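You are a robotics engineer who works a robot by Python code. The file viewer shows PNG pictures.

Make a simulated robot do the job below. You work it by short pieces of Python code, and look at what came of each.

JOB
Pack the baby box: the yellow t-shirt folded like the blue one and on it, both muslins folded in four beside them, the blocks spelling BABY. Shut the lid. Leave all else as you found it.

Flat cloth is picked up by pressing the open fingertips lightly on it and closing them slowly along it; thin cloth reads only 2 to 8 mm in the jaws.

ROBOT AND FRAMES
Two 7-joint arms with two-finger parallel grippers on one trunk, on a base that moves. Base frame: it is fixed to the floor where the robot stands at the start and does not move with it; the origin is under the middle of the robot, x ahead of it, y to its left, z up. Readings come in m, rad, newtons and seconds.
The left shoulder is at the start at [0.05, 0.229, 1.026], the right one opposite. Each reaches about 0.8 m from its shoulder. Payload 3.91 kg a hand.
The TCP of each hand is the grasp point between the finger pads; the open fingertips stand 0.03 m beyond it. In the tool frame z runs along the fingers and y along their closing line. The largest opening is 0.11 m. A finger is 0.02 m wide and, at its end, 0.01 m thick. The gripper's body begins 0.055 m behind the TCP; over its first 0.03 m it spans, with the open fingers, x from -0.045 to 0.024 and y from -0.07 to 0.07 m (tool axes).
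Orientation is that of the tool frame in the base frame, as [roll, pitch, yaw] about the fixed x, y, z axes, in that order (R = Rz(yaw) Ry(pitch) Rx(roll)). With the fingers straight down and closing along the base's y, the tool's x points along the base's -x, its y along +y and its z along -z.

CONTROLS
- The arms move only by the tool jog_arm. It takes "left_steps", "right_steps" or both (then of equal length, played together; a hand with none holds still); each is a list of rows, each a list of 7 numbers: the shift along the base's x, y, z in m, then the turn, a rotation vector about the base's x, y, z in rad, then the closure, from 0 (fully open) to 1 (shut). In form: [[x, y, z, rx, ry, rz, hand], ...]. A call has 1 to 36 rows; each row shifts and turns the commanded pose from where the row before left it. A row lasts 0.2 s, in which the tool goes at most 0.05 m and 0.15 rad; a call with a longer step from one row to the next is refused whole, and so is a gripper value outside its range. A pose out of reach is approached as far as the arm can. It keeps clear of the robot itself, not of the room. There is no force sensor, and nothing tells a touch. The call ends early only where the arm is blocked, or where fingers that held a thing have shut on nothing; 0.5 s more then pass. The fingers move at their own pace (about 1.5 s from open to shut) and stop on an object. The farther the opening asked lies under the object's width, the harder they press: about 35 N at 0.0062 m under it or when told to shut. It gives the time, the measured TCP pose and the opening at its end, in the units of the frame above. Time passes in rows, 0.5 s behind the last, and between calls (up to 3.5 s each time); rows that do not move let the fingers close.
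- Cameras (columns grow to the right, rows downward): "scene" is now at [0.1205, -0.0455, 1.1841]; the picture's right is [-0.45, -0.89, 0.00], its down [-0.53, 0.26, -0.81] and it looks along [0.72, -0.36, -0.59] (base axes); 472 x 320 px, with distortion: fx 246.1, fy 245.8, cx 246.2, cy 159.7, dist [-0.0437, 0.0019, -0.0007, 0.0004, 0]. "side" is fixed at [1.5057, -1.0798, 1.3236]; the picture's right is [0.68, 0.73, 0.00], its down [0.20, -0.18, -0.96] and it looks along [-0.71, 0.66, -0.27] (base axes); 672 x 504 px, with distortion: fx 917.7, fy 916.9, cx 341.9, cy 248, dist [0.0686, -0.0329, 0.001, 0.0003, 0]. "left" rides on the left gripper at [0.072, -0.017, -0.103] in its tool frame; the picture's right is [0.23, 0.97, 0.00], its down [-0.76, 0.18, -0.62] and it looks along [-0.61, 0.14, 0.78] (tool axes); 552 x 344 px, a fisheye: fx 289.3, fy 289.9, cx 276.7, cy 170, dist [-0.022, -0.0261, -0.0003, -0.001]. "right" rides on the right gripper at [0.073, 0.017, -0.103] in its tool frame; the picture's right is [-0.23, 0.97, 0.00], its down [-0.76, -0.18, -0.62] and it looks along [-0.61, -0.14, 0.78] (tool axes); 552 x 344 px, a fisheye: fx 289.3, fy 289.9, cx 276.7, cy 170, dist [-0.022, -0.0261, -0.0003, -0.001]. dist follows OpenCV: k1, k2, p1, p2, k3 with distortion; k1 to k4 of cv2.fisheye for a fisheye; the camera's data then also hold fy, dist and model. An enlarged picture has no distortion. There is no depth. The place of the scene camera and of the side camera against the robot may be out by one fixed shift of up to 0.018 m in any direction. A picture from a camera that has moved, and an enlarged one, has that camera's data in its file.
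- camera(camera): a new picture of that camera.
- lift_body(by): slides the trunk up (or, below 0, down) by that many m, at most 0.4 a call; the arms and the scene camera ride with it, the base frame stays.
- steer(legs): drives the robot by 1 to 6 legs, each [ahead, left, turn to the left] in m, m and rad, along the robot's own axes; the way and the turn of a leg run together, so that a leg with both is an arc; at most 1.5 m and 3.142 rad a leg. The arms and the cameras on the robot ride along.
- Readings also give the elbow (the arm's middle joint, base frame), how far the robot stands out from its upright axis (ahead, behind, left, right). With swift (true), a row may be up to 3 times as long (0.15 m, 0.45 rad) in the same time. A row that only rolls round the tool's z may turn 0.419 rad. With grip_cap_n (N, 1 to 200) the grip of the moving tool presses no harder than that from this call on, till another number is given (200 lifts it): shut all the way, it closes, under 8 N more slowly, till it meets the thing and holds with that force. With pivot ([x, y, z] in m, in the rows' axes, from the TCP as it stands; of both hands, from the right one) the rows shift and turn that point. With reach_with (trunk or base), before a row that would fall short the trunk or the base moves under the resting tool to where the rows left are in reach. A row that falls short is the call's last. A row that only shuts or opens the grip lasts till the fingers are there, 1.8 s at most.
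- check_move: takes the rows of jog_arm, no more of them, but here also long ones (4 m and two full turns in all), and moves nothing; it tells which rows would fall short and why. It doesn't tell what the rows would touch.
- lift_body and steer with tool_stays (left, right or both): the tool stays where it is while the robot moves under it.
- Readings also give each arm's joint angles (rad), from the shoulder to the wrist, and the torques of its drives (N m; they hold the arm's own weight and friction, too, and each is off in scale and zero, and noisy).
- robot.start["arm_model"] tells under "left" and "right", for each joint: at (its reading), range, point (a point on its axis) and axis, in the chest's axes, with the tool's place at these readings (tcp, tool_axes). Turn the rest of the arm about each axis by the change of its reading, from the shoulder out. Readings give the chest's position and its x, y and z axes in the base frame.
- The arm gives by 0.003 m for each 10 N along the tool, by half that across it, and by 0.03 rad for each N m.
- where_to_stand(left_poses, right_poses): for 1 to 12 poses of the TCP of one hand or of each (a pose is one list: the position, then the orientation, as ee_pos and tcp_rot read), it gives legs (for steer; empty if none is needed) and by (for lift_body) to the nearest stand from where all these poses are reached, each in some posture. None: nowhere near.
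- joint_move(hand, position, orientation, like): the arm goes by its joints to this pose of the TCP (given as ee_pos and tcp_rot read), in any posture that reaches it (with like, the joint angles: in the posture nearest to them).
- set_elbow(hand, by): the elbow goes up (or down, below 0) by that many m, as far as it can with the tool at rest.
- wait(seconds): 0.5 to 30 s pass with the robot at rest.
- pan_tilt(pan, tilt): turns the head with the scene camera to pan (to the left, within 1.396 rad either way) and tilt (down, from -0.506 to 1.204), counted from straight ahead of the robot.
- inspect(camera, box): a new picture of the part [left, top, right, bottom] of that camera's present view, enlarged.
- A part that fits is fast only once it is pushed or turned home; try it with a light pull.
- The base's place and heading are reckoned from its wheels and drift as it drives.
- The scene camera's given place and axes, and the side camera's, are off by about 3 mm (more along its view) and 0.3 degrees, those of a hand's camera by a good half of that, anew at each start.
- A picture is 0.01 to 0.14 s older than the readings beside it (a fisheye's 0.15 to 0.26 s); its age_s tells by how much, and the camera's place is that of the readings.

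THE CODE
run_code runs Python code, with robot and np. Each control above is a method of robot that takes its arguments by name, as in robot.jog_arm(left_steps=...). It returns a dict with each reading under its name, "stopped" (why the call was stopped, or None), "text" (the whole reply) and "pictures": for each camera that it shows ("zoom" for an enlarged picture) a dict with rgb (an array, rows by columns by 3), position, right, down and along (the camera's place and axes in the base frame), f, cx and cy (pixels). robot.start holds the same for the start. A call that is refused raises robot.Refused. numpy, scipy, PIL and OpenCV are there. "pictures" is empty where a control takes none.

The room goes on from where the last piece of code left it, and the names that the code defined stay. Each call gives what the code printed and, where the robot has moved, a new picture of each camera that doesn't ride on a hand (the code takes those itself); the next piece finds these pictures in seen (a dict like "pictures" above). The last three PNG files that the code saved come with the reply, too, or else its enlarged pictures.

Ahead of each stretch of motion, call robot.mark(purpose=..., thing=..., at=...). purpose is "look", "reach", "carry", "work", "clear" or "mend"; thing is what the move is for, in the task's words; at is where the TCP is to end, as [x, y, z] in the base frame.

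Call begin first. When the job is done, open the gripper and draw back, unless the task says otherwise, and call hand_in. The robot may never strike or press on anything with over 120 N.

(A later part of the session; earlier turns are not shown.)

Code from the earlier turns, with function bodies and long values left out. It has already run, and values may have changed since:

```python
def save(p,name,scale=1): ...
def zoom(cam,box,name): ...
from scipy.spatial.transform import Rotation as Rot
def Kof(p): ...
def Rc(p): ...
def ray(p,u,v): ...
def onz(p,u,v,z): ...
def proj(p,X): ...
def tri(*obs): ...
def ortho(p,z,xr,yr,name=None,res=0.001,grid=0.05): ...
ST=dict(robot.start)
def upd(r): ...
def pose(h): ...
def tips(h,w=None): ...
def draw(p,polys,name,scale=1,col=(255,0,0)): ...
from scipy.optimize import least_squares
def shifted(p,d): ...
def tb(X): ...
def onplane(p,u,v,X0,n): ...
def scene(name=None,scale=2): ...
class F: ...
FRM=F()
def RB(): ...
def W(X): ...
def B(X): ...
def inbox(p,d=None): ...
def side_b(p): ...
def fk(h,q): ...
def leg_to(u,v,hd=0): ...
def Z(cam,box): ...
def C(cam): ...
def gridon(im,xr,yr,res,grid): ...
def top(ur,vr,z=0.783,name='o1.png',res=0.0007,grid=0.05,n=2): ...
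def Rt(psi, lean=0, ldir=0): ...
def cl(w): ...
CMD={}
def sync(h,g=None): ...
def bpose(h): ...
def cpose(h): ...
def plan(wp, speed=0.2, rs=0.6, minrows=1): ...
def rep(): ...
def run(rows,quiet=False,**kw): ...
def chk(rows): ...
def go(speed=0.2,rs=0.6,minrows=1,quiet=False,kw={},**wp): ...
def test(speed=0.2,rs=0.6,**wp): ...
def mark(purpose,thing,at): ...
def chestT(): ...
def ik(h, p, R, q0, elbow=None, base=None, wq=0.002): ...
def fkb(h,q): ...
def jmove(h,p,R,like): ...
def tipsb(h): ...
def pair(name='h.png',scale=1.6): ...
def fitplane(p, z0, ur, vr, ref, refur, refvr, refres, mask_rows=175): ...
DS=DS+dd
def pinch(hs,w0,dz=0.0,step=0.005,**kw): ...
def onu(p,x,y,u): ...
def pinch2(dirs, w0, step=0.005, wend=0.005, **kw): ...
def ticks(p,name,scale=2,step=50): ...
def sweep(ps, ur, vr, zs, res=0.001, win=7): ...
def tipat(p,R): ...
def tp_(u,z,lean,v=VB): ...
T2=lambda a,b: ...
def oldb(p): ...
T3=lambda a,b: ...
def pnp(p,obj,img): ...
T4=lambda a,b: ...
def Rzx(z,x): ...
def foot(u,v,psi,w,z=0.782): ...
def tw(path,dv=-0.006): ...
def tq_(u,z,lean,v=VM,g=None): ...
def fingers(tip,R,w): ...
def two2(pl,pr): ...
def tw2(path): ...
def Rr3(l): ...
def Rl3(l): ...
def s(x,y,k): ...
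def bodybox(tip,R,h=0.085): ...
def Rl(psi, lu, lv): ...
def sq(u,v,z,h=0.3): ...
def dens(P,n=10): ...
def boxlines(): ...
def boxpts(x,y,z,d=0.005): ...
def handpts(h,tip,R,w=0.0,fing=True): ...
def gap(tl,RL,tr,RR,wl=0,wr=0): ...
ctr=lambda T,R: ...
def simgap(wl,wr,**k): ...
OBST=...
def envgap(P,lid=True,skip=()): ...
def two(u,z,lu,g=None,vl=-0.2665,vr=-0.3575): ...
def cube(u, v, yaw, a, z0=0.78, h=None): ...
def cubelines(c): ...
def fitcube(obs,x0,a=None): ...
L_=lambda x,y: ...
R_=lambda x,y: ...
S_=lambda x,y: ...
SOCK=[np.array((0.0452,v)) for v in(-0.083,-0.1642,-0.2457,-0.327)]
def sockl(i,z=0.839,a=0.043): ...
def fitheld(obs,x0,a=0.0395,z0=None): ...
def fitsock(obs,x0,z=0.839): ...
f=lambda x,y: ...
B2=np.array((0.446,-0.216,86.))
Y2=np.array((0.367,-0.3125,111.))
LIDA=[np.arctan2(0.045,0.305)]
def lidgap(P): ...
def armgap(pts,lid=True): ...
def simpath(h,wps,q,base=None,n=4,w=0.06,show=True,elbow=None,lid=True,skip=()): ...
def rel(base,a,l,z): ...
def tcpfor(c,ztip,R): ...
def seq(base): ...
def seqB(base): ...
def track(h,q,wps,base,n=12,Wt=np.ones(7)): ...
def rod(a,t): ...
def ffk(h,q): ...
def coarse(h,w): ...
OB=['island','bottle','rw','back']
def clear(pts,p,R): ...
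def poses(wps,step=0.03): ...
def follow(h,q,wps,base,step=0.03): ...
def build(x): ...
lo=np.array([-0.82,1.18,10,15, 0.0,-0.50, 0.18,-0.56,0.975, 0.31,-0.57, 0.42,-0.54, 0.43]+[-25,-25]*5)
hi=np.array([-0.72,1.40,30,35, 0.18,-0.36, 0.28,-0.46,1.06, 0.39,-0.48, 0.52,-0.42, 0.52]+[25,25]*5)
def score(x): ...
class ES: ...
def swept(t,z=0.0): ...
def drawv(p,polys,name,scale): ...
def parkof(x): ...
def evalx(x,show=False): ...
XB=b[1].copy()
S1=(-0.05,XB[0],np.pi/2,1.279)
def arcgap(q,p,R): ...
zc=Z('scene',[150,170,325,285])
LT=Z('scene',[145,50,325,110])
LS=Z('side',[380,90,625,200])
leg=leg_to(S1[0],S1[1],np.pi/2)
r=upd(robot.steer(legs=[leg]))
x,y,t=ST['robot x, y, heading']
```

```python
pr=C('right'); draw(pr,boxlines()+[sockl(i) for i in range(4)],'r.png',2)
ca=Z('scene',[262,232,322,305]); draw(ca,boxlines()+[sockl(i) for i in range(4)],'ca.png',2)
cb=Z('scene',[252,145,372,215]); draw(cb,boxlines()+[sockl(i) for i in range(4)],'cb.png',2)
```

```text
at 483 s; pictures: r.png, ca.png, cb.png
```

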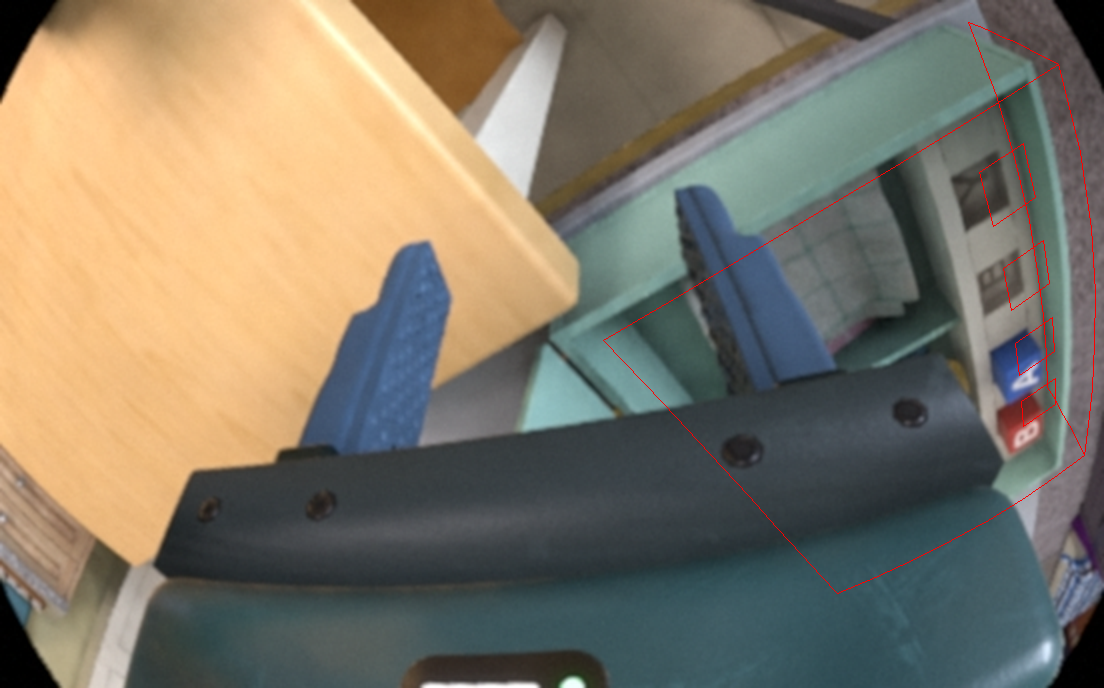

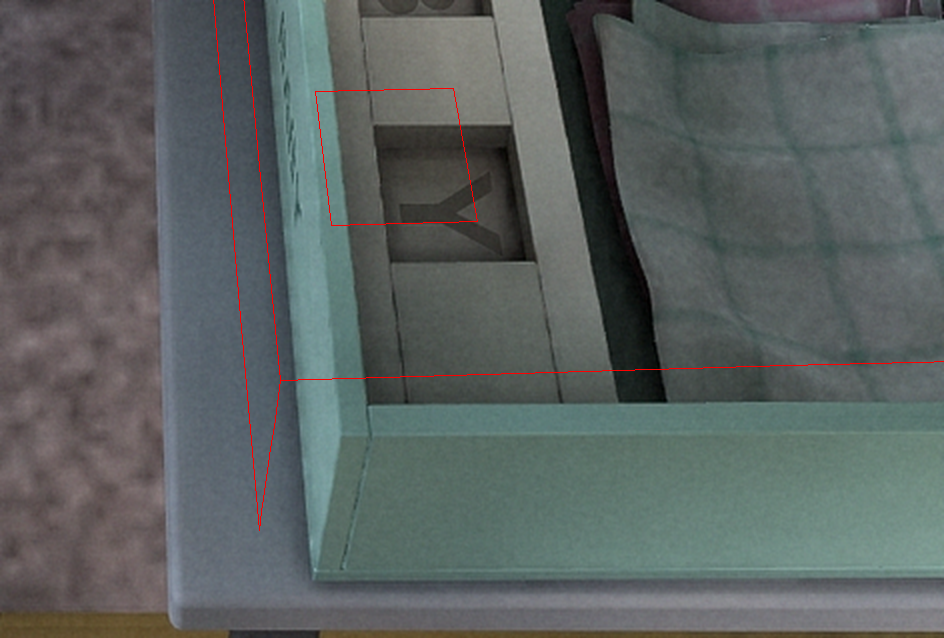

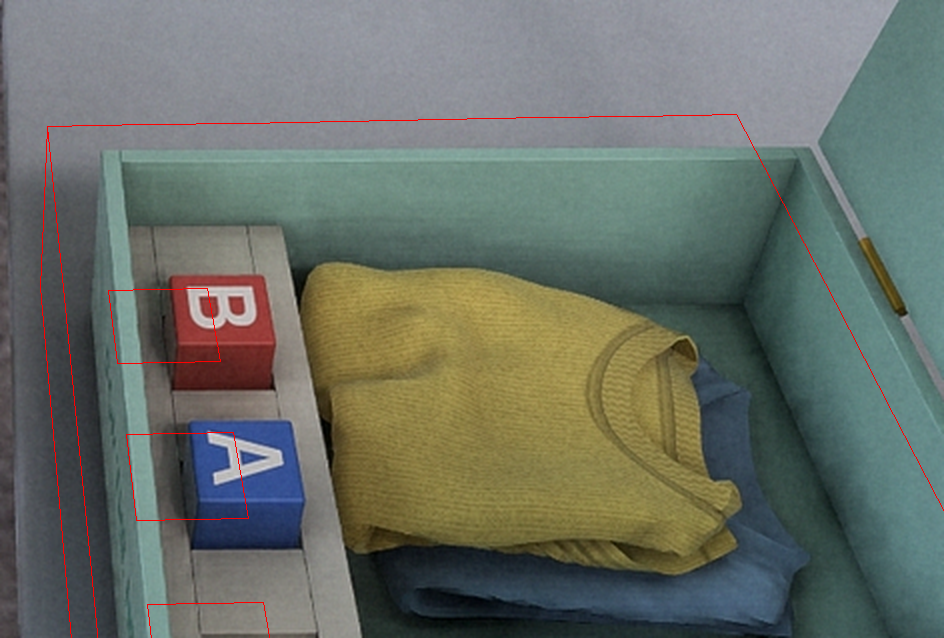

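```python
ra=Z('right',[460,5,540,125]); rb=Z('right',[250,135,320,200]); save(ra,'ra.png',1.6); save(rb,'rb.png',1.2)
Sm=[((0,-.41,.88),ca,(341,435),2),((0,-.41,.78),ca,(312,580),2),((0,0,.88),cb,(102,151),2),((.307,0,.88),cb,(810,148),2),((0.0237,-.3055,.839),ca,(374,126),2),((0.0667,-.3485,.839),ca,(537,261),2)]
def fitframe(M):
    A=np.array([m[0][:2] for m in M]); Bq=np.array([onz(m[1],*s(*m[2],m[3]),m[0][2])[:2] for m in M])
    r=least_squares(lambda x:((A@rod([0,0,1],x[2])[:2,:2].T+x[:2])-Bq).ravel(),[0,0,0]); print(r.x.round(4),'res mm',(r.fun*1000).round(1)); return r.x
xs=fitframe(Sm)
```

```text
[ 0.0239 -0.0138 -0.0253] res mm [-0.2  0.4 -0.3 -0.1  1.4  3.2 -0.3  2.  -0.4 -2.4 -0.1 -3.1]
at 483 s; pictures: ra.png, rb.png
```

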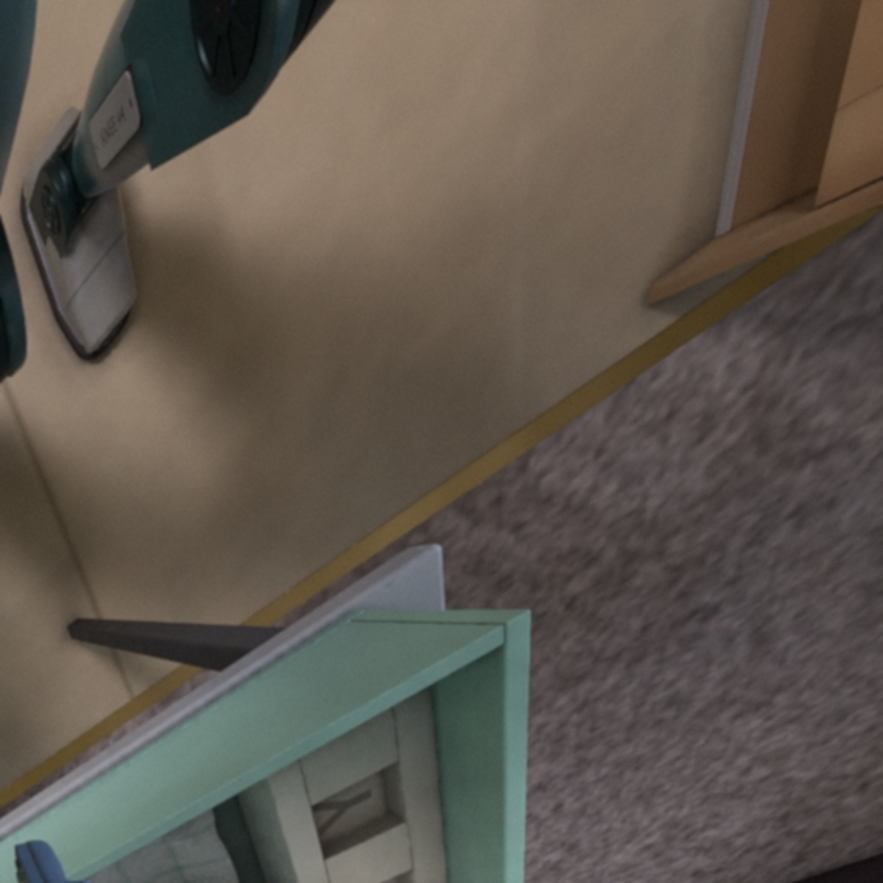

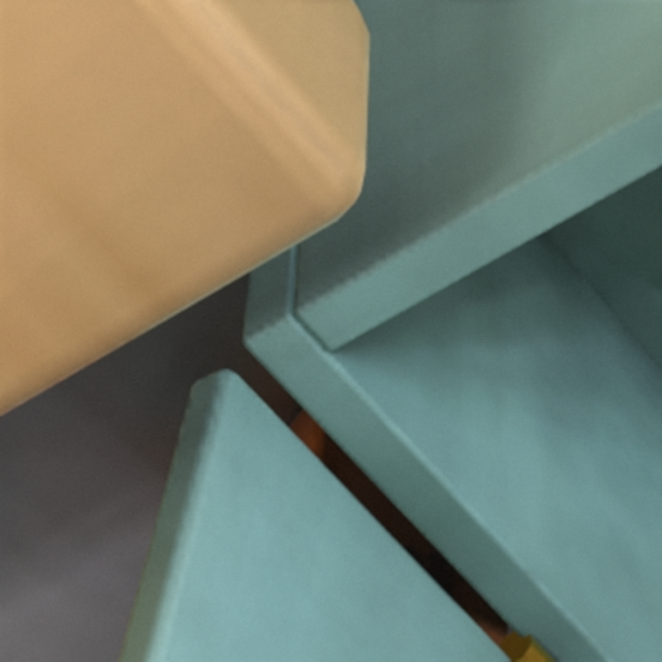

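```python
Rm=[((0,-.41,.88),ra,(531,611),1.6),((0,-.41,.78),ra,(357,610),1.6),((.307,-.41,.88),rb,(243,340),1.2)]
xr=fitframe(Rm)
print([onz(m[1],*s(*m[2],m[3]),m[0][2]).round(4) for m in Rm]); print([onz(m[1],*s(*m[2],m[3]),m[0][2]).round(4) for m in Sm[:2]])
print('DS now in box',DS@RB(),' DS turned with robot',(rod([0,0,1],np.radians(88.6))@DS)@RB())
print('island corner',onz(rb,*s(345,205,1.2),0.9))
```

```text
[ 0.0355 -0.0084 -0.0328] res mm [-1.   1.   0.6 -1.   0.4 -0. ]
[array([ 0.023 , -0.4191,  0.88  ]), array([ 0.0215, -0.4172,  0.78  ]), array([ 0.3285, -0.4282,  0.88  ])]
[array([ 0.0138, -0.424 ,  0.88  ]), array([ 0.0138, -0.4235,  0.78  ])]
DS now in box [-0.01131788  0.00290502 -0.00276517]  DS turned with robot [-0.00318067 -0.01124353 -0.00276517]
island corner [ 0.29654694 -0.44732986  0.9       ]
at 483 s; pictures: none, as the robot has not moved
```

```python
DS_front=DS.copy(); DS=DS+RB()@np.array([0.0085,0.005,0])
FRM.o=W((0.0338,-0.0082,0)); FRM.th+=-0.028
rep(); x,y,t=ST['robot x, y, heading']; b1=B(ST['chest position']); S1=(b1[0],b1[1],t-FRM.th,b1[2]); print(S1)
OBST['island']=((.272,1.2),(-1.42,-.425),(.85,.90)); OBA=np.array([OBST[k] for k in OB])
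qnow=np.array(ST['right_joint angles']); cur=(B(CMD['right'][0]),RB().T@CMD['right'][1])
def legs_of(x):
    _,legs=build(x); legs[0]=[cur]+legs[0][1:]; return legs
def evalx(x,show=False):
    q=qnow; O=[]
    for L in legs_of(x):
        q,o=follow('right',q,L,S1,0.04); O.append(o)
        if show: print('min [arm-lid,hand-lid,island,bottle,box,limit]',o[:,:6].min(0).round(3),'at',o[:,:6].argmin(0),'of',len(o),'q',q.round(2))
    return O
O=evalx(XB,True)
es=ES(score,XB,lo,hi,0.1); b=es.run(70); print(b[0],b[1].round(3).tolist()); O=evalx(b[1],True)
draw(C('right'),boxlines()+[sockl(i) for i in range(4)],'r.png',2)
```

```text
left at [-0.3345 -0.499   1.0009] err mm [0. 0. 0.] rot 0.000 w 0.0561 elbow [-0.591 -0.63   1.281] q [ 1.73  1.35 -2.15  2.48  1.25 -1.28  0.65] tq [3.85, -1.59, 4.67, -0.26, -0.09, 0.0, -0.17]
right at [ 0.2281 -0.4952  1.015 ] err mm [0. 0. 0.] rot 0.000 w 0.0628 elbow [ 0.469 -0.65   1.243] q [ 0.99  1.4  -1.29  2.45  1.29 -1.52  1.49] tq [5.83, 5.07, 3.6, 2.47, 0.01, -0.07, 0.05]
(np.float64(-0.06235715673390581), np.float64(-0.7653356967638705), np.float64(1.574207106113281), np.float64(1.2786))
min [arm-lid,hand-lid,island,bottle,box,limit] [0.025 0.036 0.043 0.09  0.063 0.065] at [17 15 10 10 17  0] of 18 q [ 0.79  0.95 -1.2   0.93  1.37 -0.65  0.03]
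min [arm-lid,hand-lid,island,bottle,box,limit] [0.028 0.036 0.044 0.079 0.038 0.105] at [ 0  1  6 17 26 16] of 32 q [ 0.97  0.05 -1.26  0.93  0.65 -1.74  2.41]
min [arm-lid,hand-lid,island,bottle,box,limit] [0.013 0.03  0.043 0.083 0.026 0.103] at [36 35 30 14 36 15] of 37 q [ 0.82  0.83 -1.09  0.71  1.68 -1.37 -2.23]
min [arm-lid,hand-lid,island,bottle,box,limit] [0.025 0.03  0.043 0.061 0.031 0.092] at [ 0  0  5 21  0 20] of 29 q [ 0.57  0.54 -1.14  1.87  0.37 -1.45  1.13]
0.006266330482039544 [-0.757, 1.376, 27.595, 22.43, 0.014, -0.458, 0.181, -0.461, 0.995, 0.382, -0.511, 0.491, -0.534, 0.502, 10.584, -6.094, -2.122, -2.489, -0.289, -6.123, 14.914, -7.864, -1.706, -1.561]
min [arm-lid,hand-lid,island,bottle,box,limit] [0.029 0.035 0.039 0.089 0.063 0.08 ] at [16 14 16 16 16  0] of 17 q [ 0.78  0.98 -1.24  0.98  1.36 -0.57  0.07]
min [arm-lid,hand-lid,island,bottle,box,limit] [0.03  0.035 0.046 0.073 0.039 0.09 ] at [ 1  1  6 16 26 27] of 32 q [ 0.97  0.01 -1.26  0.88  0.61 -1.76  2.4 ]
min [arm-lid,hand-lid,island,bottle,box,limit] [0.014 0.029 0.042 0.077 0.026 0.093] at [37 36 30 15 37  3] of 38 q [ 0.82  0.84 -1.1   0.75  1.67 -1.36 -2.2 ]
min [arm-lid,hand-lid,island,bottle,box,limit] [0.025 0.029 0.041 0.046 0.031 0.085] at [ 0  0  6 22  0 21] of 30 q [ 0.51  0.5  -1.05  1.86  0.35 -1.48  1.06]
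at 483 s; pictures: r.png
```

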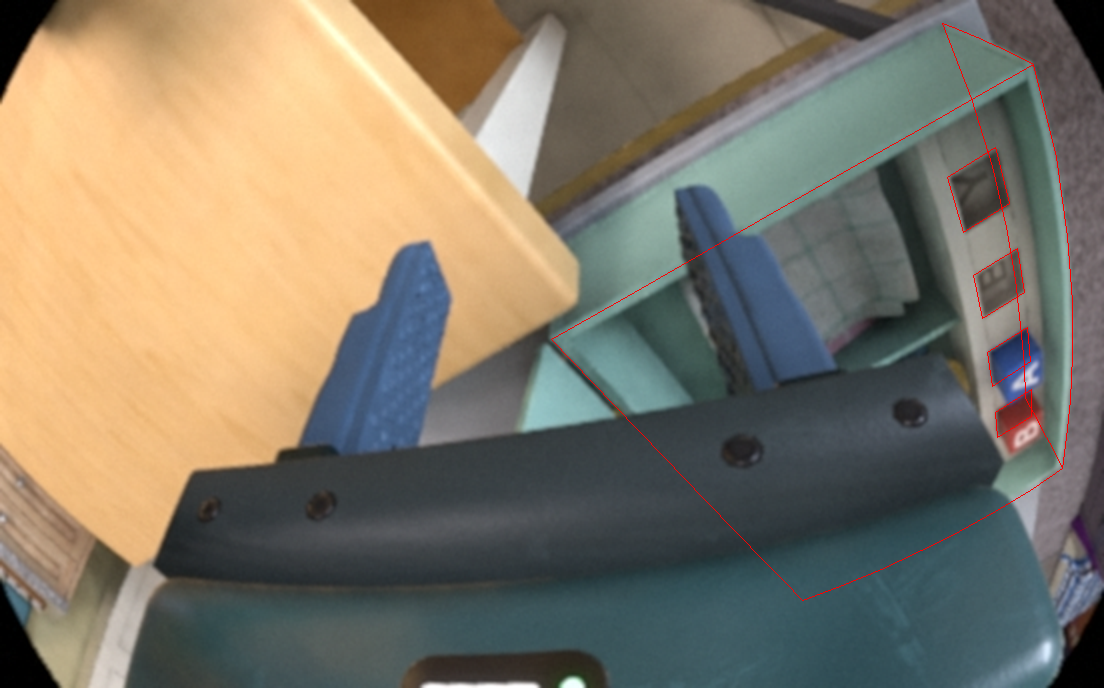

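```python
XB=b[1].copy(); legs=legs_of(XB)
wr=[(p,R,None) for p,R in legs[0][1:4]]
print([np.round(w[0],3) for w in wr])
q,o=follow('right',qnow,legs[0][:4],S1); print('pred',q.round(2),o[-1,9:12].round(3),o[:,:6].min(0).round(3))
t=test(right=wr+[(p,R,None) for p,R in legs[0][4:]],speed=0.16)
if 'every row' in t: go(right=wr,speed=0.16)
print(ST['chest position'])
pr=C('right'); draw(pr,cubelines(cube(*B2,0.0395))+cubelines(cube(*Y2,0.0395)),'r.png',2)
```

```text
[array([ 0.382, -0.511,  0.995]), array([ 0.491, -0.534,  0.995]), array([ 0.502, -0.35 ,  0.965])]
pred [ 0.98  1.37 -1.25  1.34  1.49 -1.26  0.04] [ 0.466 -0.644  1.239] [0.049 0.05  0.041 0.093 0.108 0.072]
21 rows: every row is in reach
left at [-0.335  -0.4986  1.0008] err mm [-0.5  0.4 -0.1] rot 0.000 w 0.0561 elbow [-0.591 -0.63   1.282] q [ 1.73  1.35 -2.15  2.48  1.25 -1.28  0.65] tq [3.96, -1.23, 4.73, 0.19, -0.05, 0.04, -0.24]
right at [ 0.5013 -0.3503  0.9651] err mm [-0.4 -0.3  0.1] rot 0.005 w 0.0628 elbow [ 0.465 -0.642  1.238] q [ 0.98  1.36 -1.25  1.34  1.48 -1.26  0.05] tq [8.83, 8.43, 4.86, 1.46, -0.1, -0.01, 0.17]
[0.6303, -0.9649, 1.2787]
at 486 s; pictures: scene, side, r.png
```

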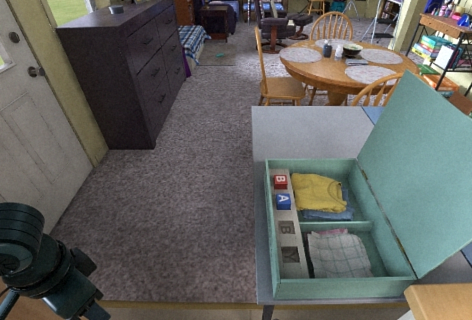

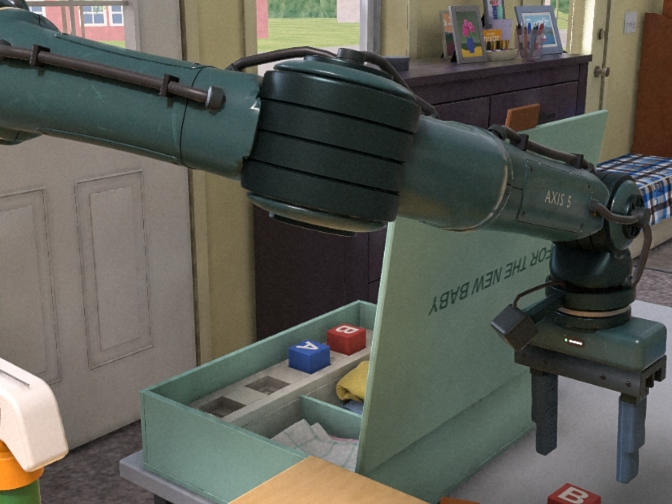

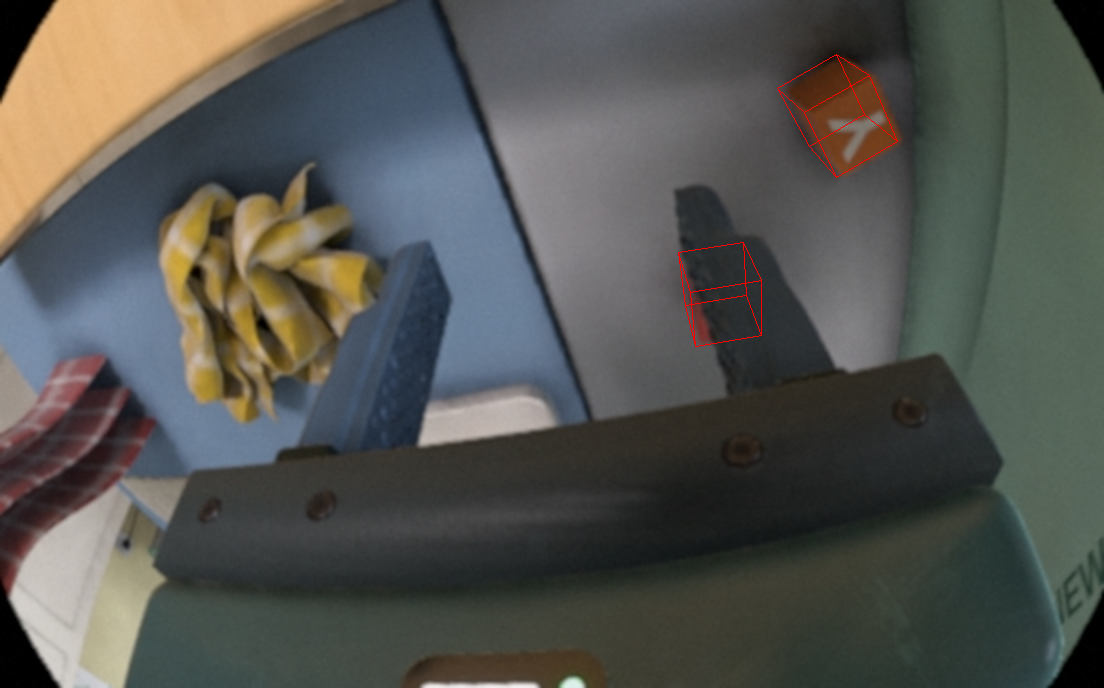

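```python
zy=Z('right',[375,12,465,102]); draw(zy,cubelines(cube(*Y2,0.0395)),'zy.png',1.6)
```

```text
at 486 s; pictures: zy.png
```

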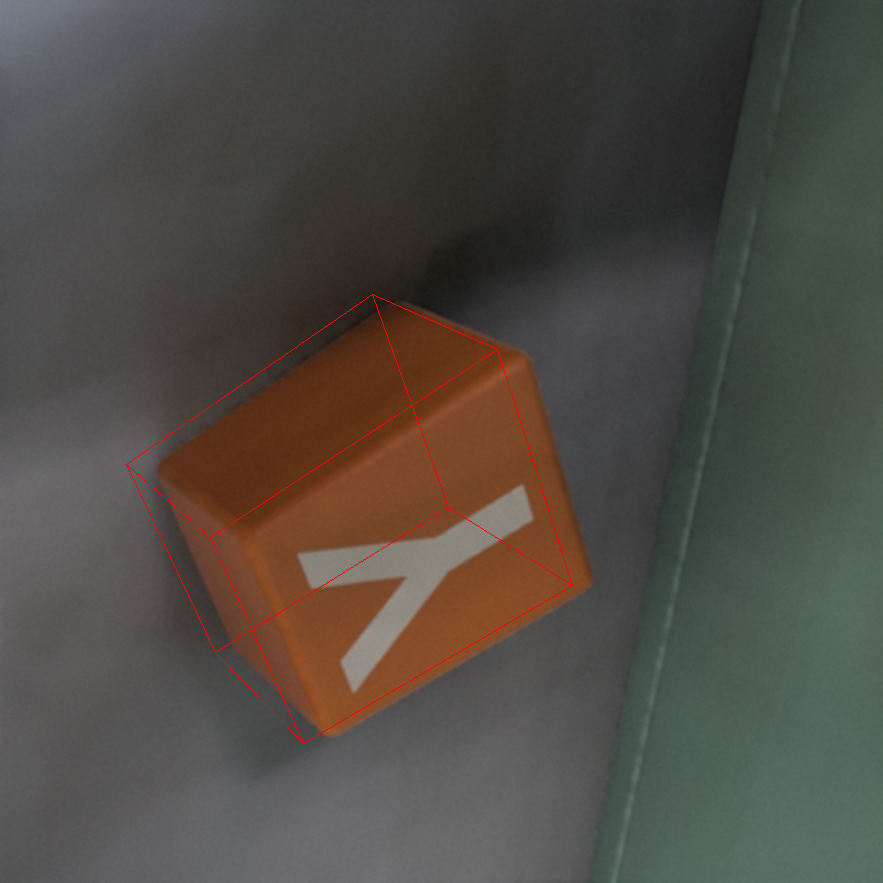

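```python
Yf=fitcube([(zy,1.6,{0:(328,738),1:(243,532),2:(529,352),3:(595,581),5:(156,468),6:(403,301)})],[0.365,-0.31,21,0.0395])
Y2=Yf[:3].copy(); B2=B2+[-0.003,0.001,0]
LB=27.0; RpB=Rt(B2[2]+180,LB,B2[2]+180)
hb=tcpfor(B2,0.802,RpB)-0.06*RpB[:,2]+[0.004,0,0]
cur=(B(CMD['right'][0]),RB().T@CMD['right'][1])
q,o=follow('right',np.array(ST['right_joint angles']),[cur,(hb,RpB),(tcpfor(B2,0.802,RpB),RpB)],S1,0.02); print('pred',q.round(2),o[-1,9:12].round(3),o[:,:6].min(0).round(3))
go(right=[(hb,RpB,None)],speed=0.14)
print(ST['chest position'])
zb=Z('right',[200,10,360,170]); draw(zb,cubelines(cube(*B2,0.0395))+fingers(np.array((*B2[:2],0.802)),RpB,0.062),'zb.png',1.6)
```

```text
[ 0.3628 -0.3112 20.6111  0.0386] rms mm 0.47
pred [ 0.81  0.97 -1.28  0.97  1.38 -0.58  0.08] [ 0.412 -0.573  1.151] [0.026 0.036 0.041 0.088 0.06  0.473]
left at [-0.335  -0.4987  1.0008] err mm [-0.5  0.3 -0.1] rot 0.000 w 0.0561 elbow [-0.591 -0.63   1.282] q [ 1.73  1.35 -2.15  2.48  1.25 -1.28  0.65] tq [3.99, -1.17, 4.24, -0.13, -0.13, 0.02, -0.14]
right at [ 0.4441 -0.2558  0.8816] err mm [-0.  -0.  -0.6] rot 0.003 w 0.0628 elbow [ 0.444 -0.607  1.192] q [ 0.86  1.17 -1.33  1.27  1.31 -0.63  0.25] tq [9.92, 8.45, 5.22, 1.38, 0.1, 0.49, 0.04]
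[0.6304, -0.9651, 1.2788]
at 488 s; pictures: scene, side, zb.png
```

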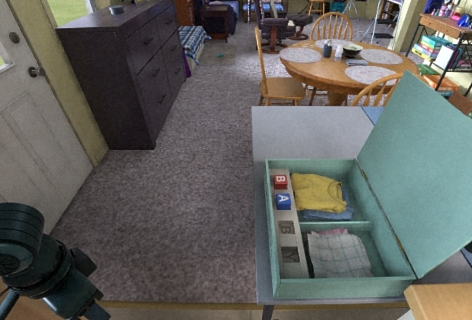

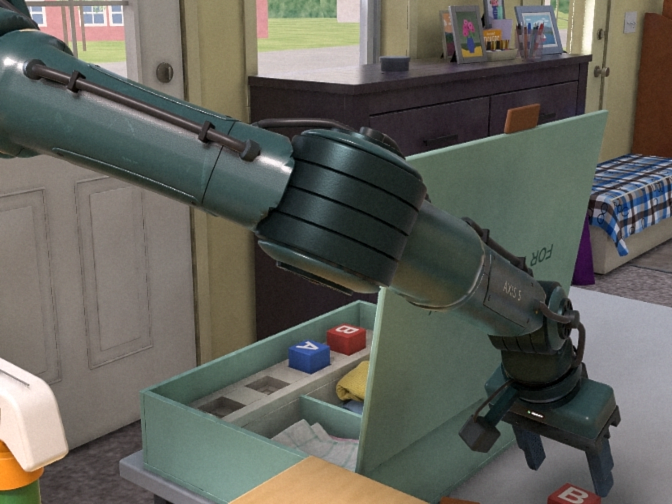

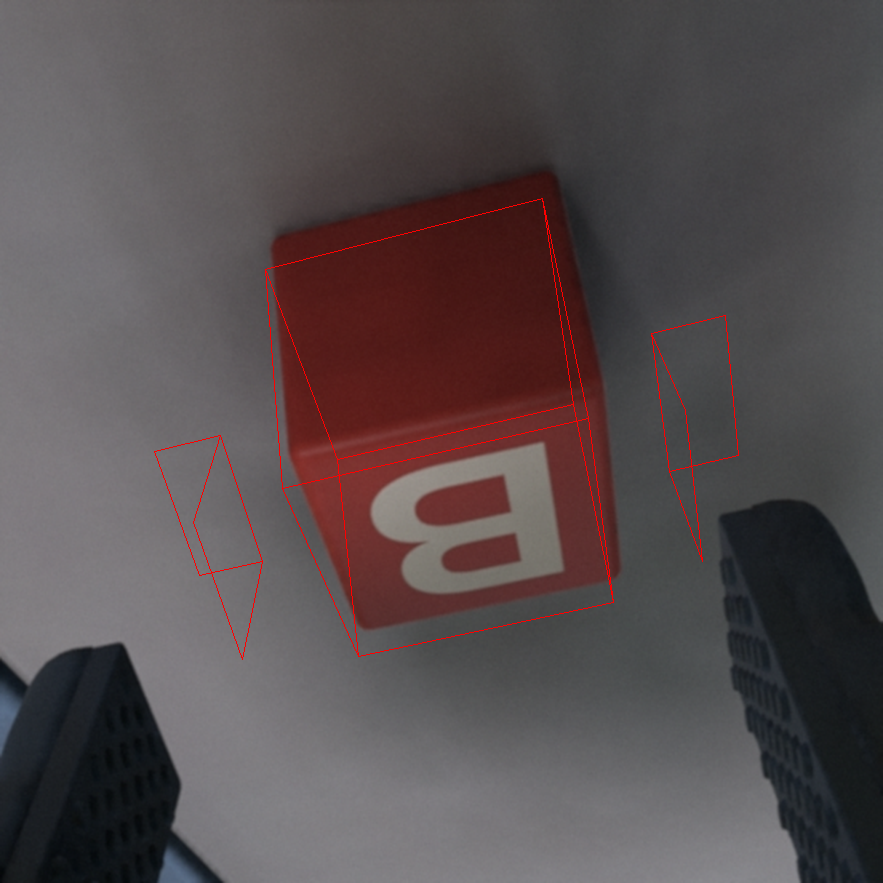

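```python
ob=[(zb,1.6,{2:(289,453),3:(603,383),0:(622,577),1:(360,632),6:(270,238),7:(555,169)})]
f1=fitheld(ob,[*B2,0.78],a=0.039); f2=fitheld(ob,[*B2,0.78],a=0.039,z0=0.78)
```

```text
[ 0.4406 -0.2202 85.2291  0.7803] rms 0.34
   [ 0.4406 -0.2198 85.2275  0.78  ] rms 0.34
at 488 s; pictures: none, as the robot has not moved
```

```python
B2=f2[:3].copy(); RpB=Rt(B2[2]+180,LB,B2[2]+180); RsB=Rt(180,LB,180)
upB=np.array([np.cos(np.radians(B2[2])),np.sin(np.radians(B2[2])),0])
gB=tipat(np.array((*B2[:2],0.802))+0.003*upB,RpB)
def atsock(i,zbot,d=(0,0)): return tipat((SOCK[i][0]+0.003+d[0],SOCK[i][1]+d[1],zbot+0.022),RsB)
cur=(B(CMD['right'][0]),RB().T@CMD['right'][1])
back=[(gB,RpB),(gB+[0.008,-0.01,0.06],RpB)]+legs[1][2:7]+[(atsock(2,0.897),RsB),(atsock(2,0.853),RsB)]
q,o=follow('right',np.array(ST['right_joint angles']),[cur,(gB,RpB)],S1,0.02)
q,o=follow('right',q,back,S1,0.02); print('pred',q.round(2),o[-1,9:12].round(3),o[:,:6].min(0).round(3),o[:,:6].argmin(0),len(o))
print([np.round(w[0],3).tolist() for w in back])
P_,R_=poses(back,0.02)
blk=(cube(*B2,0.0395)-gB)@RpB
print('block/hand gaps',min((envgap(np.concatenate([blk@R.T+p,handpts('right',p+0.03*R[:,2],R,0.04)]),skip=('table',)) for p,R in zip(P_,R_)),key=lambda g:g[1]))
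print(test(right=[(p,R,None) for p,R in back],speed=0.16))
```

```text
pred [ 1.05  0.07 -1.36  0.98  0.75 -1.78  2.46] [ 0.169 -0.443  1.127] [0.021 0.037 0.044 0.084 0.042 0.117] [52  1 12 32 53 32] 63
[[0.44, -0.23, 0.829], [0.448, -0.24, 0.889], [0.502, -0.35, 0.965], [0.491, -0.534, 0.995], [0.382, -0.511, 0.995], [0.181, -0.461, 0.995], [0.014, -0.458, 0.965], [0.035, -0.246, 0.946], [0.035, -0.246, 0.902]]
block/hand gaps ('rail', 0.013)
38 rows: every row is in reach
every row is in reach
at 488 s; pictures: scene, side
```

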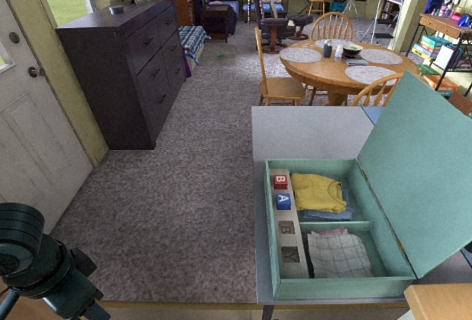

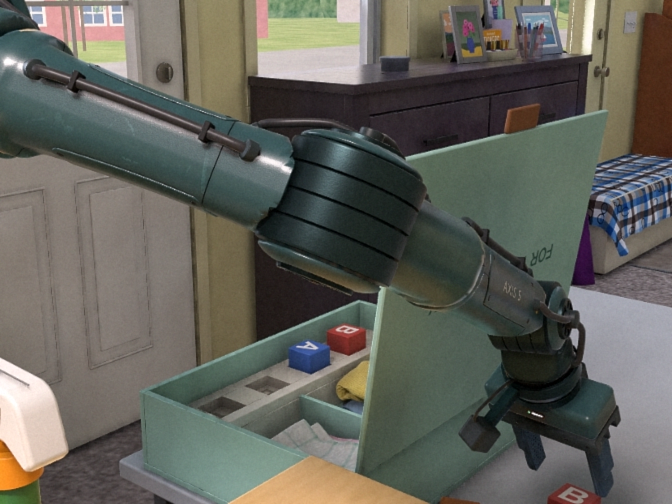

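```python
go(right=[(gB,RpB,None)],speed=0.1,quiet=True)
go(right=[(None,None,cl(0.028))],minrows=4)
mark('carry','second red B block to the third socket',atsock(2,0.827))
go(right=[(p,R,None) for p,R in back[1:7]],speed=[0.12,0.16,0.2,0.2,0.2,0.2])
q,o=follow('right',np.array(ST['right_joint angles']),back[6:],(*S1[:3],ST['chest position'][2]),0.02); print('pred',q.round(2),o[:,:6].min(0).round(3))
if o[:,0].min()>0.015:
    go(right=[(p,R,None) for p,R in back[7:]],speed=[0.15,0.08])
    hb_=cube(*SOCK[2],0,0.039,0.853)
    z2=Z('scene',[258,190,318,250]); draw(z2,cubelines(hb_)+[sockl(2)],'z2.png',2)
    z3=Z('side',[230,325,305,405]); draw(z3,cubelines(hb_)+[sockl(2)],'z3.png',1.4)
    z1=Z('right',[170,0,380,200]); draw(z1,cubelines(hb_)+[sockl(2)],'z1.png',1.4)
```

```text
left at [-0.335  -0.4987  1.0007] err mm [-0.5  0.3 -0.2] rot 0.001 w 0.0561 elbow [-0.591 -0.63   1.282] q [ 1.73  1.35 -2.15  2.48  1.25 -1.28  0.65] tq [3.67, -1.42, 4.56, 0.35, -0.1, 0.07, -0.18]
right at [ 0.4396 -0.2313  0.8283] err mm [-0.1 -0.8 -0.4] rot 0.006 w 0.0391 elbow [ 0.412 -0.573  1.154] q [ 0.82  0.98 -1.32  0.99  1.36 -0.56  0.14] tq [12.14, 7.37, 3.9, 1.59, -0.08, 0.4, 0.09]
left at [-0.3348 -0.4987  1.0008] err mm [-0.3  0.3 -0.1] rot 0.001 w 0.0561 elbow [-0.591 -0.63   1.281] q [ 1.73  1.35 -2.15  2.48  1.25 -1.28  0.65] tq [3.91, -1.16, 4.77, 0.15, -0.11, -0.01, -0.21]
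right at [ 0.0139 -0.4592  0.9645] err mm [ 0.1 -1.  -0.5] rot 0.004 w 0.0389 elbow [ 0.341 -0.53   1.102] q [ 0.79  0.66 -1.28  2.27  0.88 -1.57  2.5 ] tq [9.01, 1.53, 4.12, 3.95, -0.08, 0.3, 0.04]
pred [ 1.07  0.07 -1.4   0.98  0.8  -1.77  2.48] [0.012 0.239 0.135 0.123 0.048 0.139]
at 496 s; pictures: scene, side
```

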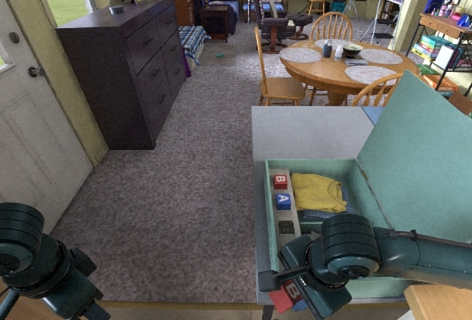

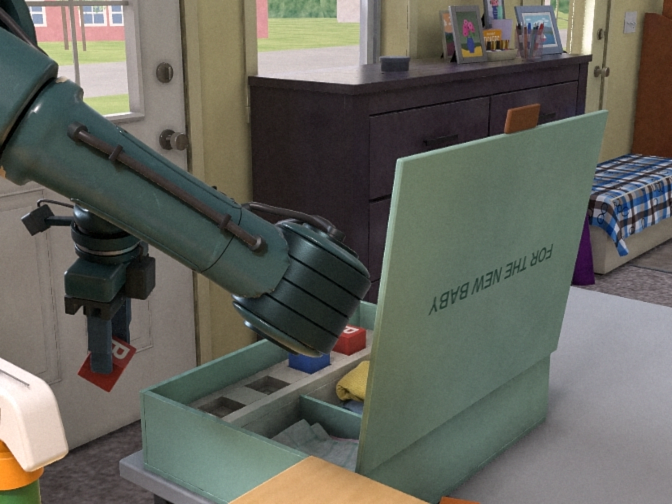

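```python
qn=np.array(ST['right_joint angles']); cur=(B(CMD['right'][0]),RB().T@CMD['right'][1])
for mid in [((0.005,-0.41,0.962),Rt(190,22,185)),((0.0,-0.39,0.96),Rt(185,27,180)),((-0.02,-0.38,0.955),Rt(185,27,180)),((0.01,-0.40,0.96),Rt(185,27,190))]:
    L=[cur,mid]+back[7:]
    q,o=follow('right',qn,L,S1,0.015); print(q.round(2),o[:,:6].min(0).round(3))
```

```text
[ 1.07  0.07 -1.4   0.98  0.8  -1.77  2.48] [ 0.026  0.239  0.124  0.119  0.045 -0.093]
[ 1.07  0.07 -1.41  0.98  0.8  -1.77  2.48] [ 0.027  0.239  0.123  0.12   0.044 -0.134]
[ 1.07  0.07 -1.41  0.98  0.8  -1.77  2.48] [ 0.028  0.239  0.12   0.121  0.041 -0.108]
[ 1.07  0.07 -1.39  0.98  0.79 -1.77  2.47] [ 0.026  0.239  0.123  0.118  0.041 -0.137]
at 496 s; pictures: none, as the robot has not moved
```

```python
best=None
for ps in (200,205,210):
  for ld in (185,200,215):
    L=[cur,((0.005,-0.40,0.962),Rt(ps,22,ld))]+back[7:]
    q,o=follow('right',qn,L,S1,0.015); m=o[:,:6].min(0); print(ps,ld,m.round(3))
    if m[5]>0.08 and (best is None or m[0]>best[0]): best=(m[0],L)
if best and best[0]>0.02:
    go(right=[(p,R,None) for p,R in best[1][1:]],speed=[0.15,0.15,0.08])
    hb_=cube(*SOCK[2],0,0.039,0.853)
    z2=Z('scene',[258,190,318,250]); draw(z2,cubelines(hb_)+[sockl(2)],'z2.png',2)
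    z3=Z('side',[230,325,305,405]); draw(z3,cubelines(hb_)+[sockl(2)],'z3.png',1.4)
    z1=Z('right',[170,0,380,200]); draw(z1,cubelines(hb_)+[sockl(2)],'z1.png',1.4)
```

```text
200 185 [ 0.023  0.239  0.128  0.12   0.047 -0.054]
200 200 [ 0.024  0.239  0.127  0.12   0.045 -0.037]
200 215 [ 0.024  0.239  0.126  0.119  0.042 -0.004]
205 185 [ 0.022  0.239  0.128  0.12   0.047 -0.042]
205 200 [ 0.023  0.239  0.128  0.12   0.046 -0.026]
205 215 [0.023 0.239 0.127 0.12  0.043 0.007]
210 185 [ 0.021  0.239  0.129  0.121  0.047 -0.032]
210 200 [ 0.021  0.239  0.129  0.121  0.047 -0.015]
210 215 [0.021 0.239 0.129 0.12  0.044 0.017]
at 496 s; pictures: none, as the robot has not moved
```

```python
def Lof(x): return [cur,((x[0],x[1],x[2]),Rl(x[3],x[4],x[5]))]+back[7:]
def sc2(x):
    q,o=follow('right',qn,Lof(x),S1,0.015); return min(o[:,0].min(),0.035)-0.3*max(0,0.1-o[:,5].min())-0.5*max(0,0.035-o[:,4].min())-0.03*abs(x[0]-0.02)
l2=np.array([-0.08,-0.43,0.955,185,-25,-20]); h2=np.array([0.04,-0.30,1.0,210,10,10])
e2=ES(sc2,np.array([-0.02,-0.37,0.96,195,-8,-5]),l2,h2,0.2); bb=e2.run(10); print(bb)
q,o=follow('right',qn,Lof(bb[1]),S1,0.015); print(q.round(2),o[:,:6].min(0).round(3))
```

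```text
(np.float64(0.03370813988403133), array([-2.30620039e-02, -4.30000000e-01,  9.60826467e-01,  1.90044402e+02,
        3.24904255e+00, -1.90958208e+01]))
[ 1.05  0.07 -1.35  0.98  0.74 -1.79  2.46] [0.035 0.239 0.104 0.117 0.038 0.109]
at 496 s; pictures: none, as the robot has not moved
```

```python
MIDB=Lof(bb[1])[1]
go(right=[(p,R,None) for p,R in Lof(bb[1])[1:]],speed=[0.12,0.15,0.08])
hb_=cube(*SOCK[2],0,0.039,0.853)
z2=Z('scene',[258,190,318,250]); draw(z2,cubelines(hb_)+[sockl(2)],'z2.png',2)
z3=Z('side',[230,325,305,405]); draw(z3,cubelines(hb_)+[sockl(2)],'z3.png',1.4)
z1=Z('right',[170,0,380,200]); draw(z1,cubelines(hb_)+[sockl(2)],'z1.png',1.4)
```

```text
left at [-0.335  -0.4986  1.0007] err mm [-0.5  0.4 -0.2] rot 0.001 w 0.0561 elbow [-0.591 -0.63   1.282] q [ 1.73  1.35 -2.15  2.48  1.25 -1.28  0.65] tq [3.7, -0.64, 4.56, -0.08, -0.11, 0.04, -0.19]
right at [ 0.0343 -0.2463  0.9014] err mm [-0.3 -0.6 -0.3] rot 0.002 w 0.0389 elbow [ 0.167 -0.446  1.124] q [ 1.03  0.07 -1.33  0.98  0.72 -1.79  2.45] tq [15.58, -1.16, 3.76, 3.83, -0.21, -0.37, 0.13]
at 499 s; pictures: scene, side, z2.png, z3.png, z1.png
```

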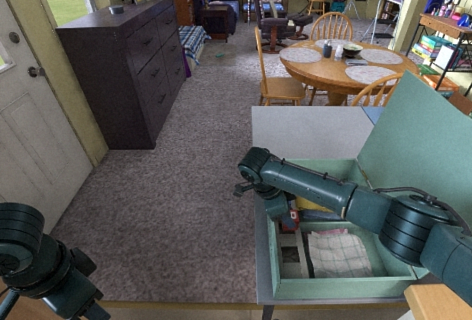

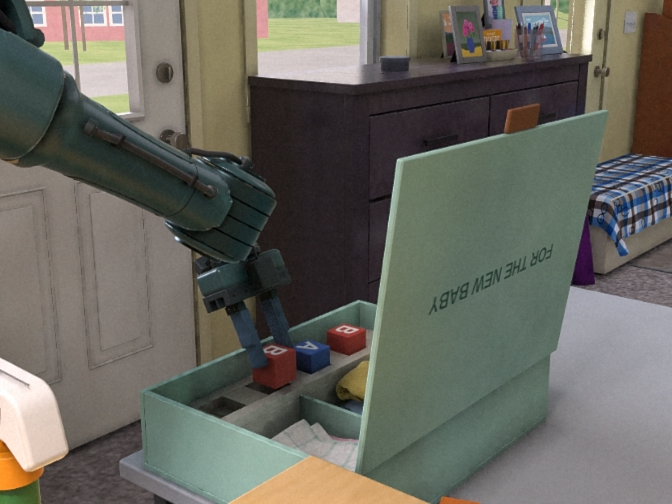

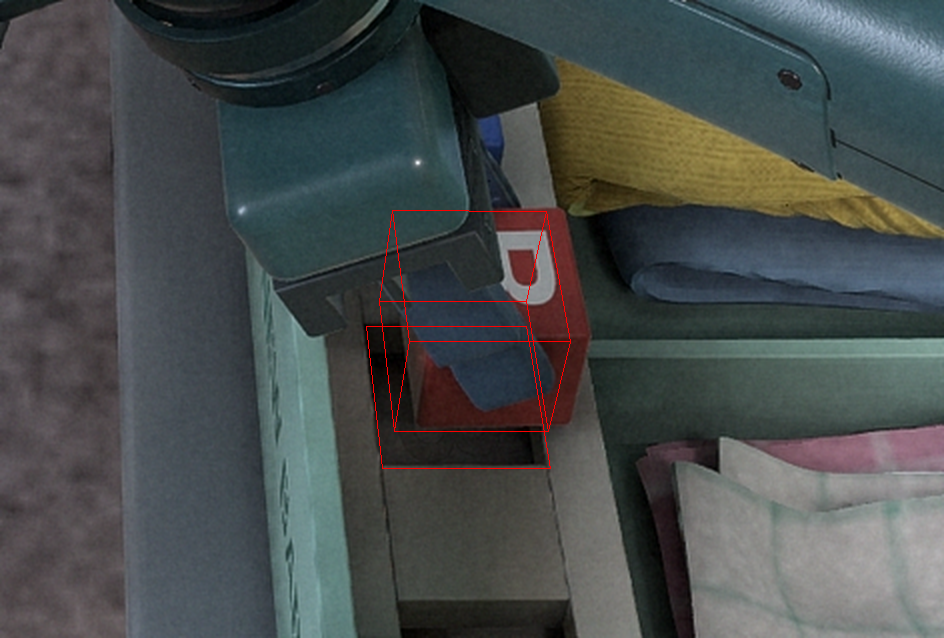

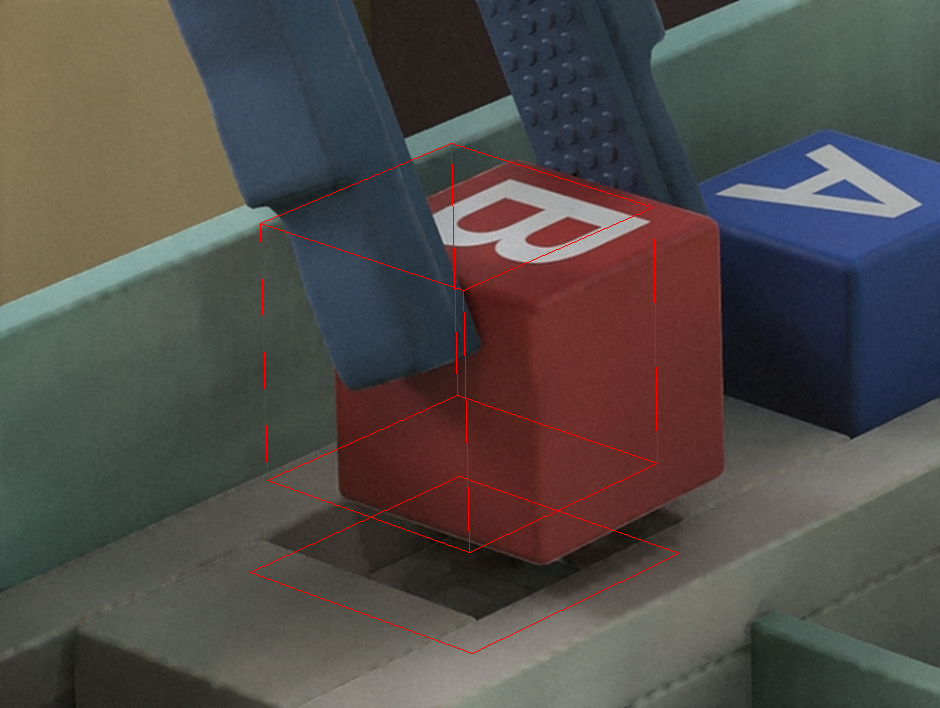

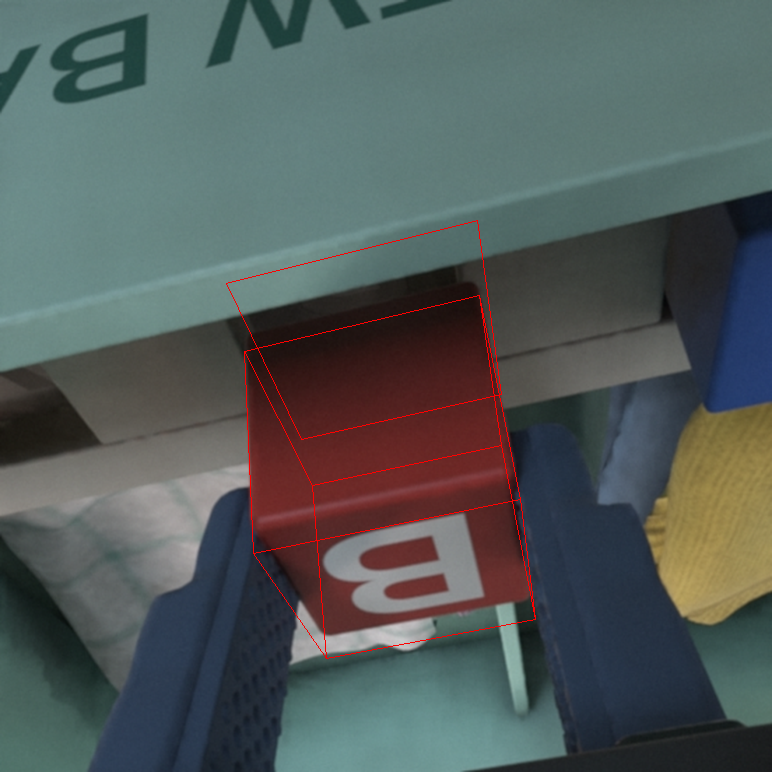

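```python
def anchored(p,k,pts,ref):
    def f(d):
        e=[]
        for i,xy in pts.items():
            o,r_=ray(p,*s(*xy,k)); r_=r_/np.linalg.norm(r_); e.append(np.cross(ref[i]-o-d,r_))
        return np.r_[np.concatenate(e),0.05*d]*1000
    r=least_squares(f,np.zeros(3),x_scale=.001); q=dict(p); q['position']=p['position']+r.x; print('  cam shift',r.x.round(4),np.abs(r.fun[:-3]).max().round(2)); return q
def fit6(obs,c0,a=0.039):
    base_=cube(0,0,0,a,-a/2)
    def f(x):
        c=base_@Rot.from_rotvec(x[3:]).as_matrix().T+x[:3]; e=[]
        for p,k,pts in obs:
            for i,xy in pts.items():
                o,d=ray(p,*s(*xy,k)); d=d/np.linalg.norm(d); e.append(np.cross(c[i]-o,d))
        return np.concatenate(e)*1000
    r=least_squares(f,np.r_[c0,0,0,0],x_scale=[.001]*3+[.02]*3); print('  centre',r.x[:3].round(4),'rot deg',np.degrees(r.x[3:]).round(2),'rms',np.sqrt(np.mean(r.fun**2)*3).round(2)); return r.x
sk=sockl(2)
a3=anchored(z3,1.4,{2:(268,541),1:(474,617),0:(683,521)},sk); a2=anchored(z2,2,{3:(366,324),2:(385,467),1:(551,466)},sk)
xb=fit6([(a3,1.4,{6:(339,494),5:(541,567),4:(724,475),1:(538,303),0:(720,221),3:(512,158)}),(a2,2,{6:(414,427),5:(571,425),1:(592,339),0:(566,208)})],(*SOCK[2],0.872))
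print('offset',xb[:2]-SOCK[2],'bottom',xb[2]-0.0195)
print('hand cam'); fit6([(z1,1.4,{2:(254,522),3:(516,462),0:(531,600),1:(324,637),6:(244,337),7:(478,281)})],(*SOCK[2],0.872))
print([onz(z1,*s(*xy,1.4),0.839).round(4) for xy in[(103,442),(228,322),(461,266),(660,320)]])
```

```text
cam shift [ 0.0086 -0.0108  0.0011] 0.93
  cam shift [-0.0002 -0.0004 -0.0004] 0.31
  centre [ 0.0518 -0.2405  0.8657] rot deg [0.52 0.3  0.82] rms 0.47
offset [0.0066354 0.0051982] bottom 0.8461993119017991
hand cam
  centre [ 0.0465 -0.2459  0.8674] rot deg [-0.78 -2.79 -0.67] rms 0.47
[array([ 0.0541, -0.3063,  0.839 ]), array([ 0.0317, -0.2701,  0.839 ]), array([ 0.0319, -0.228 ,  0.839 ]), array([ 0.0556, -0.1927,  0.839 ])]
at 499 s; pictures: none, as the robot has not moved
```

```python
RsB2=rod([0,0,1],np.radians(-0.5))@RsB
pB=B(CMD['right'][0])+[-0.0064,-0.0044,-0.002]
go(right=[(pB,RsB2,None)],speed=0.02)
z2=Z('scene',[258,190,318,250]); draw(z2,[sockl(2)],'z2.png',2)
z3=Z('side',[230,325,305,405]); save(z3,'z3.png',1.4)
```

```text
left at [-0.335  -0.4986  1.0007] err mm [-0.5  0.4 -0.2] rot 0.001 w 0.0561 elbow [-0.591 -0.63   1.282] q [ 1.73  1.35 -2.15  2.48  1.25 -1.28  0.65] tq [3.79, -1.17, 4.58, 0.4, -0.14, 0.03, -0.23]
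right at [ 0.0285 -0.2503  0.8997] err mm [ 0.3 -0.2 -0. ] rot 0.001 w 0.0389 elbow [ 0.163 -0.447  1.122] q [ 1.03  0.05 -1.33  0.98  0.72 -1.8   2.47] tq [15.96, -1.83, 3.43, 3.73, -0.27, -0.4, 0.13]
at 500 s; pictures: scene, side, z2.png, z3.png
```

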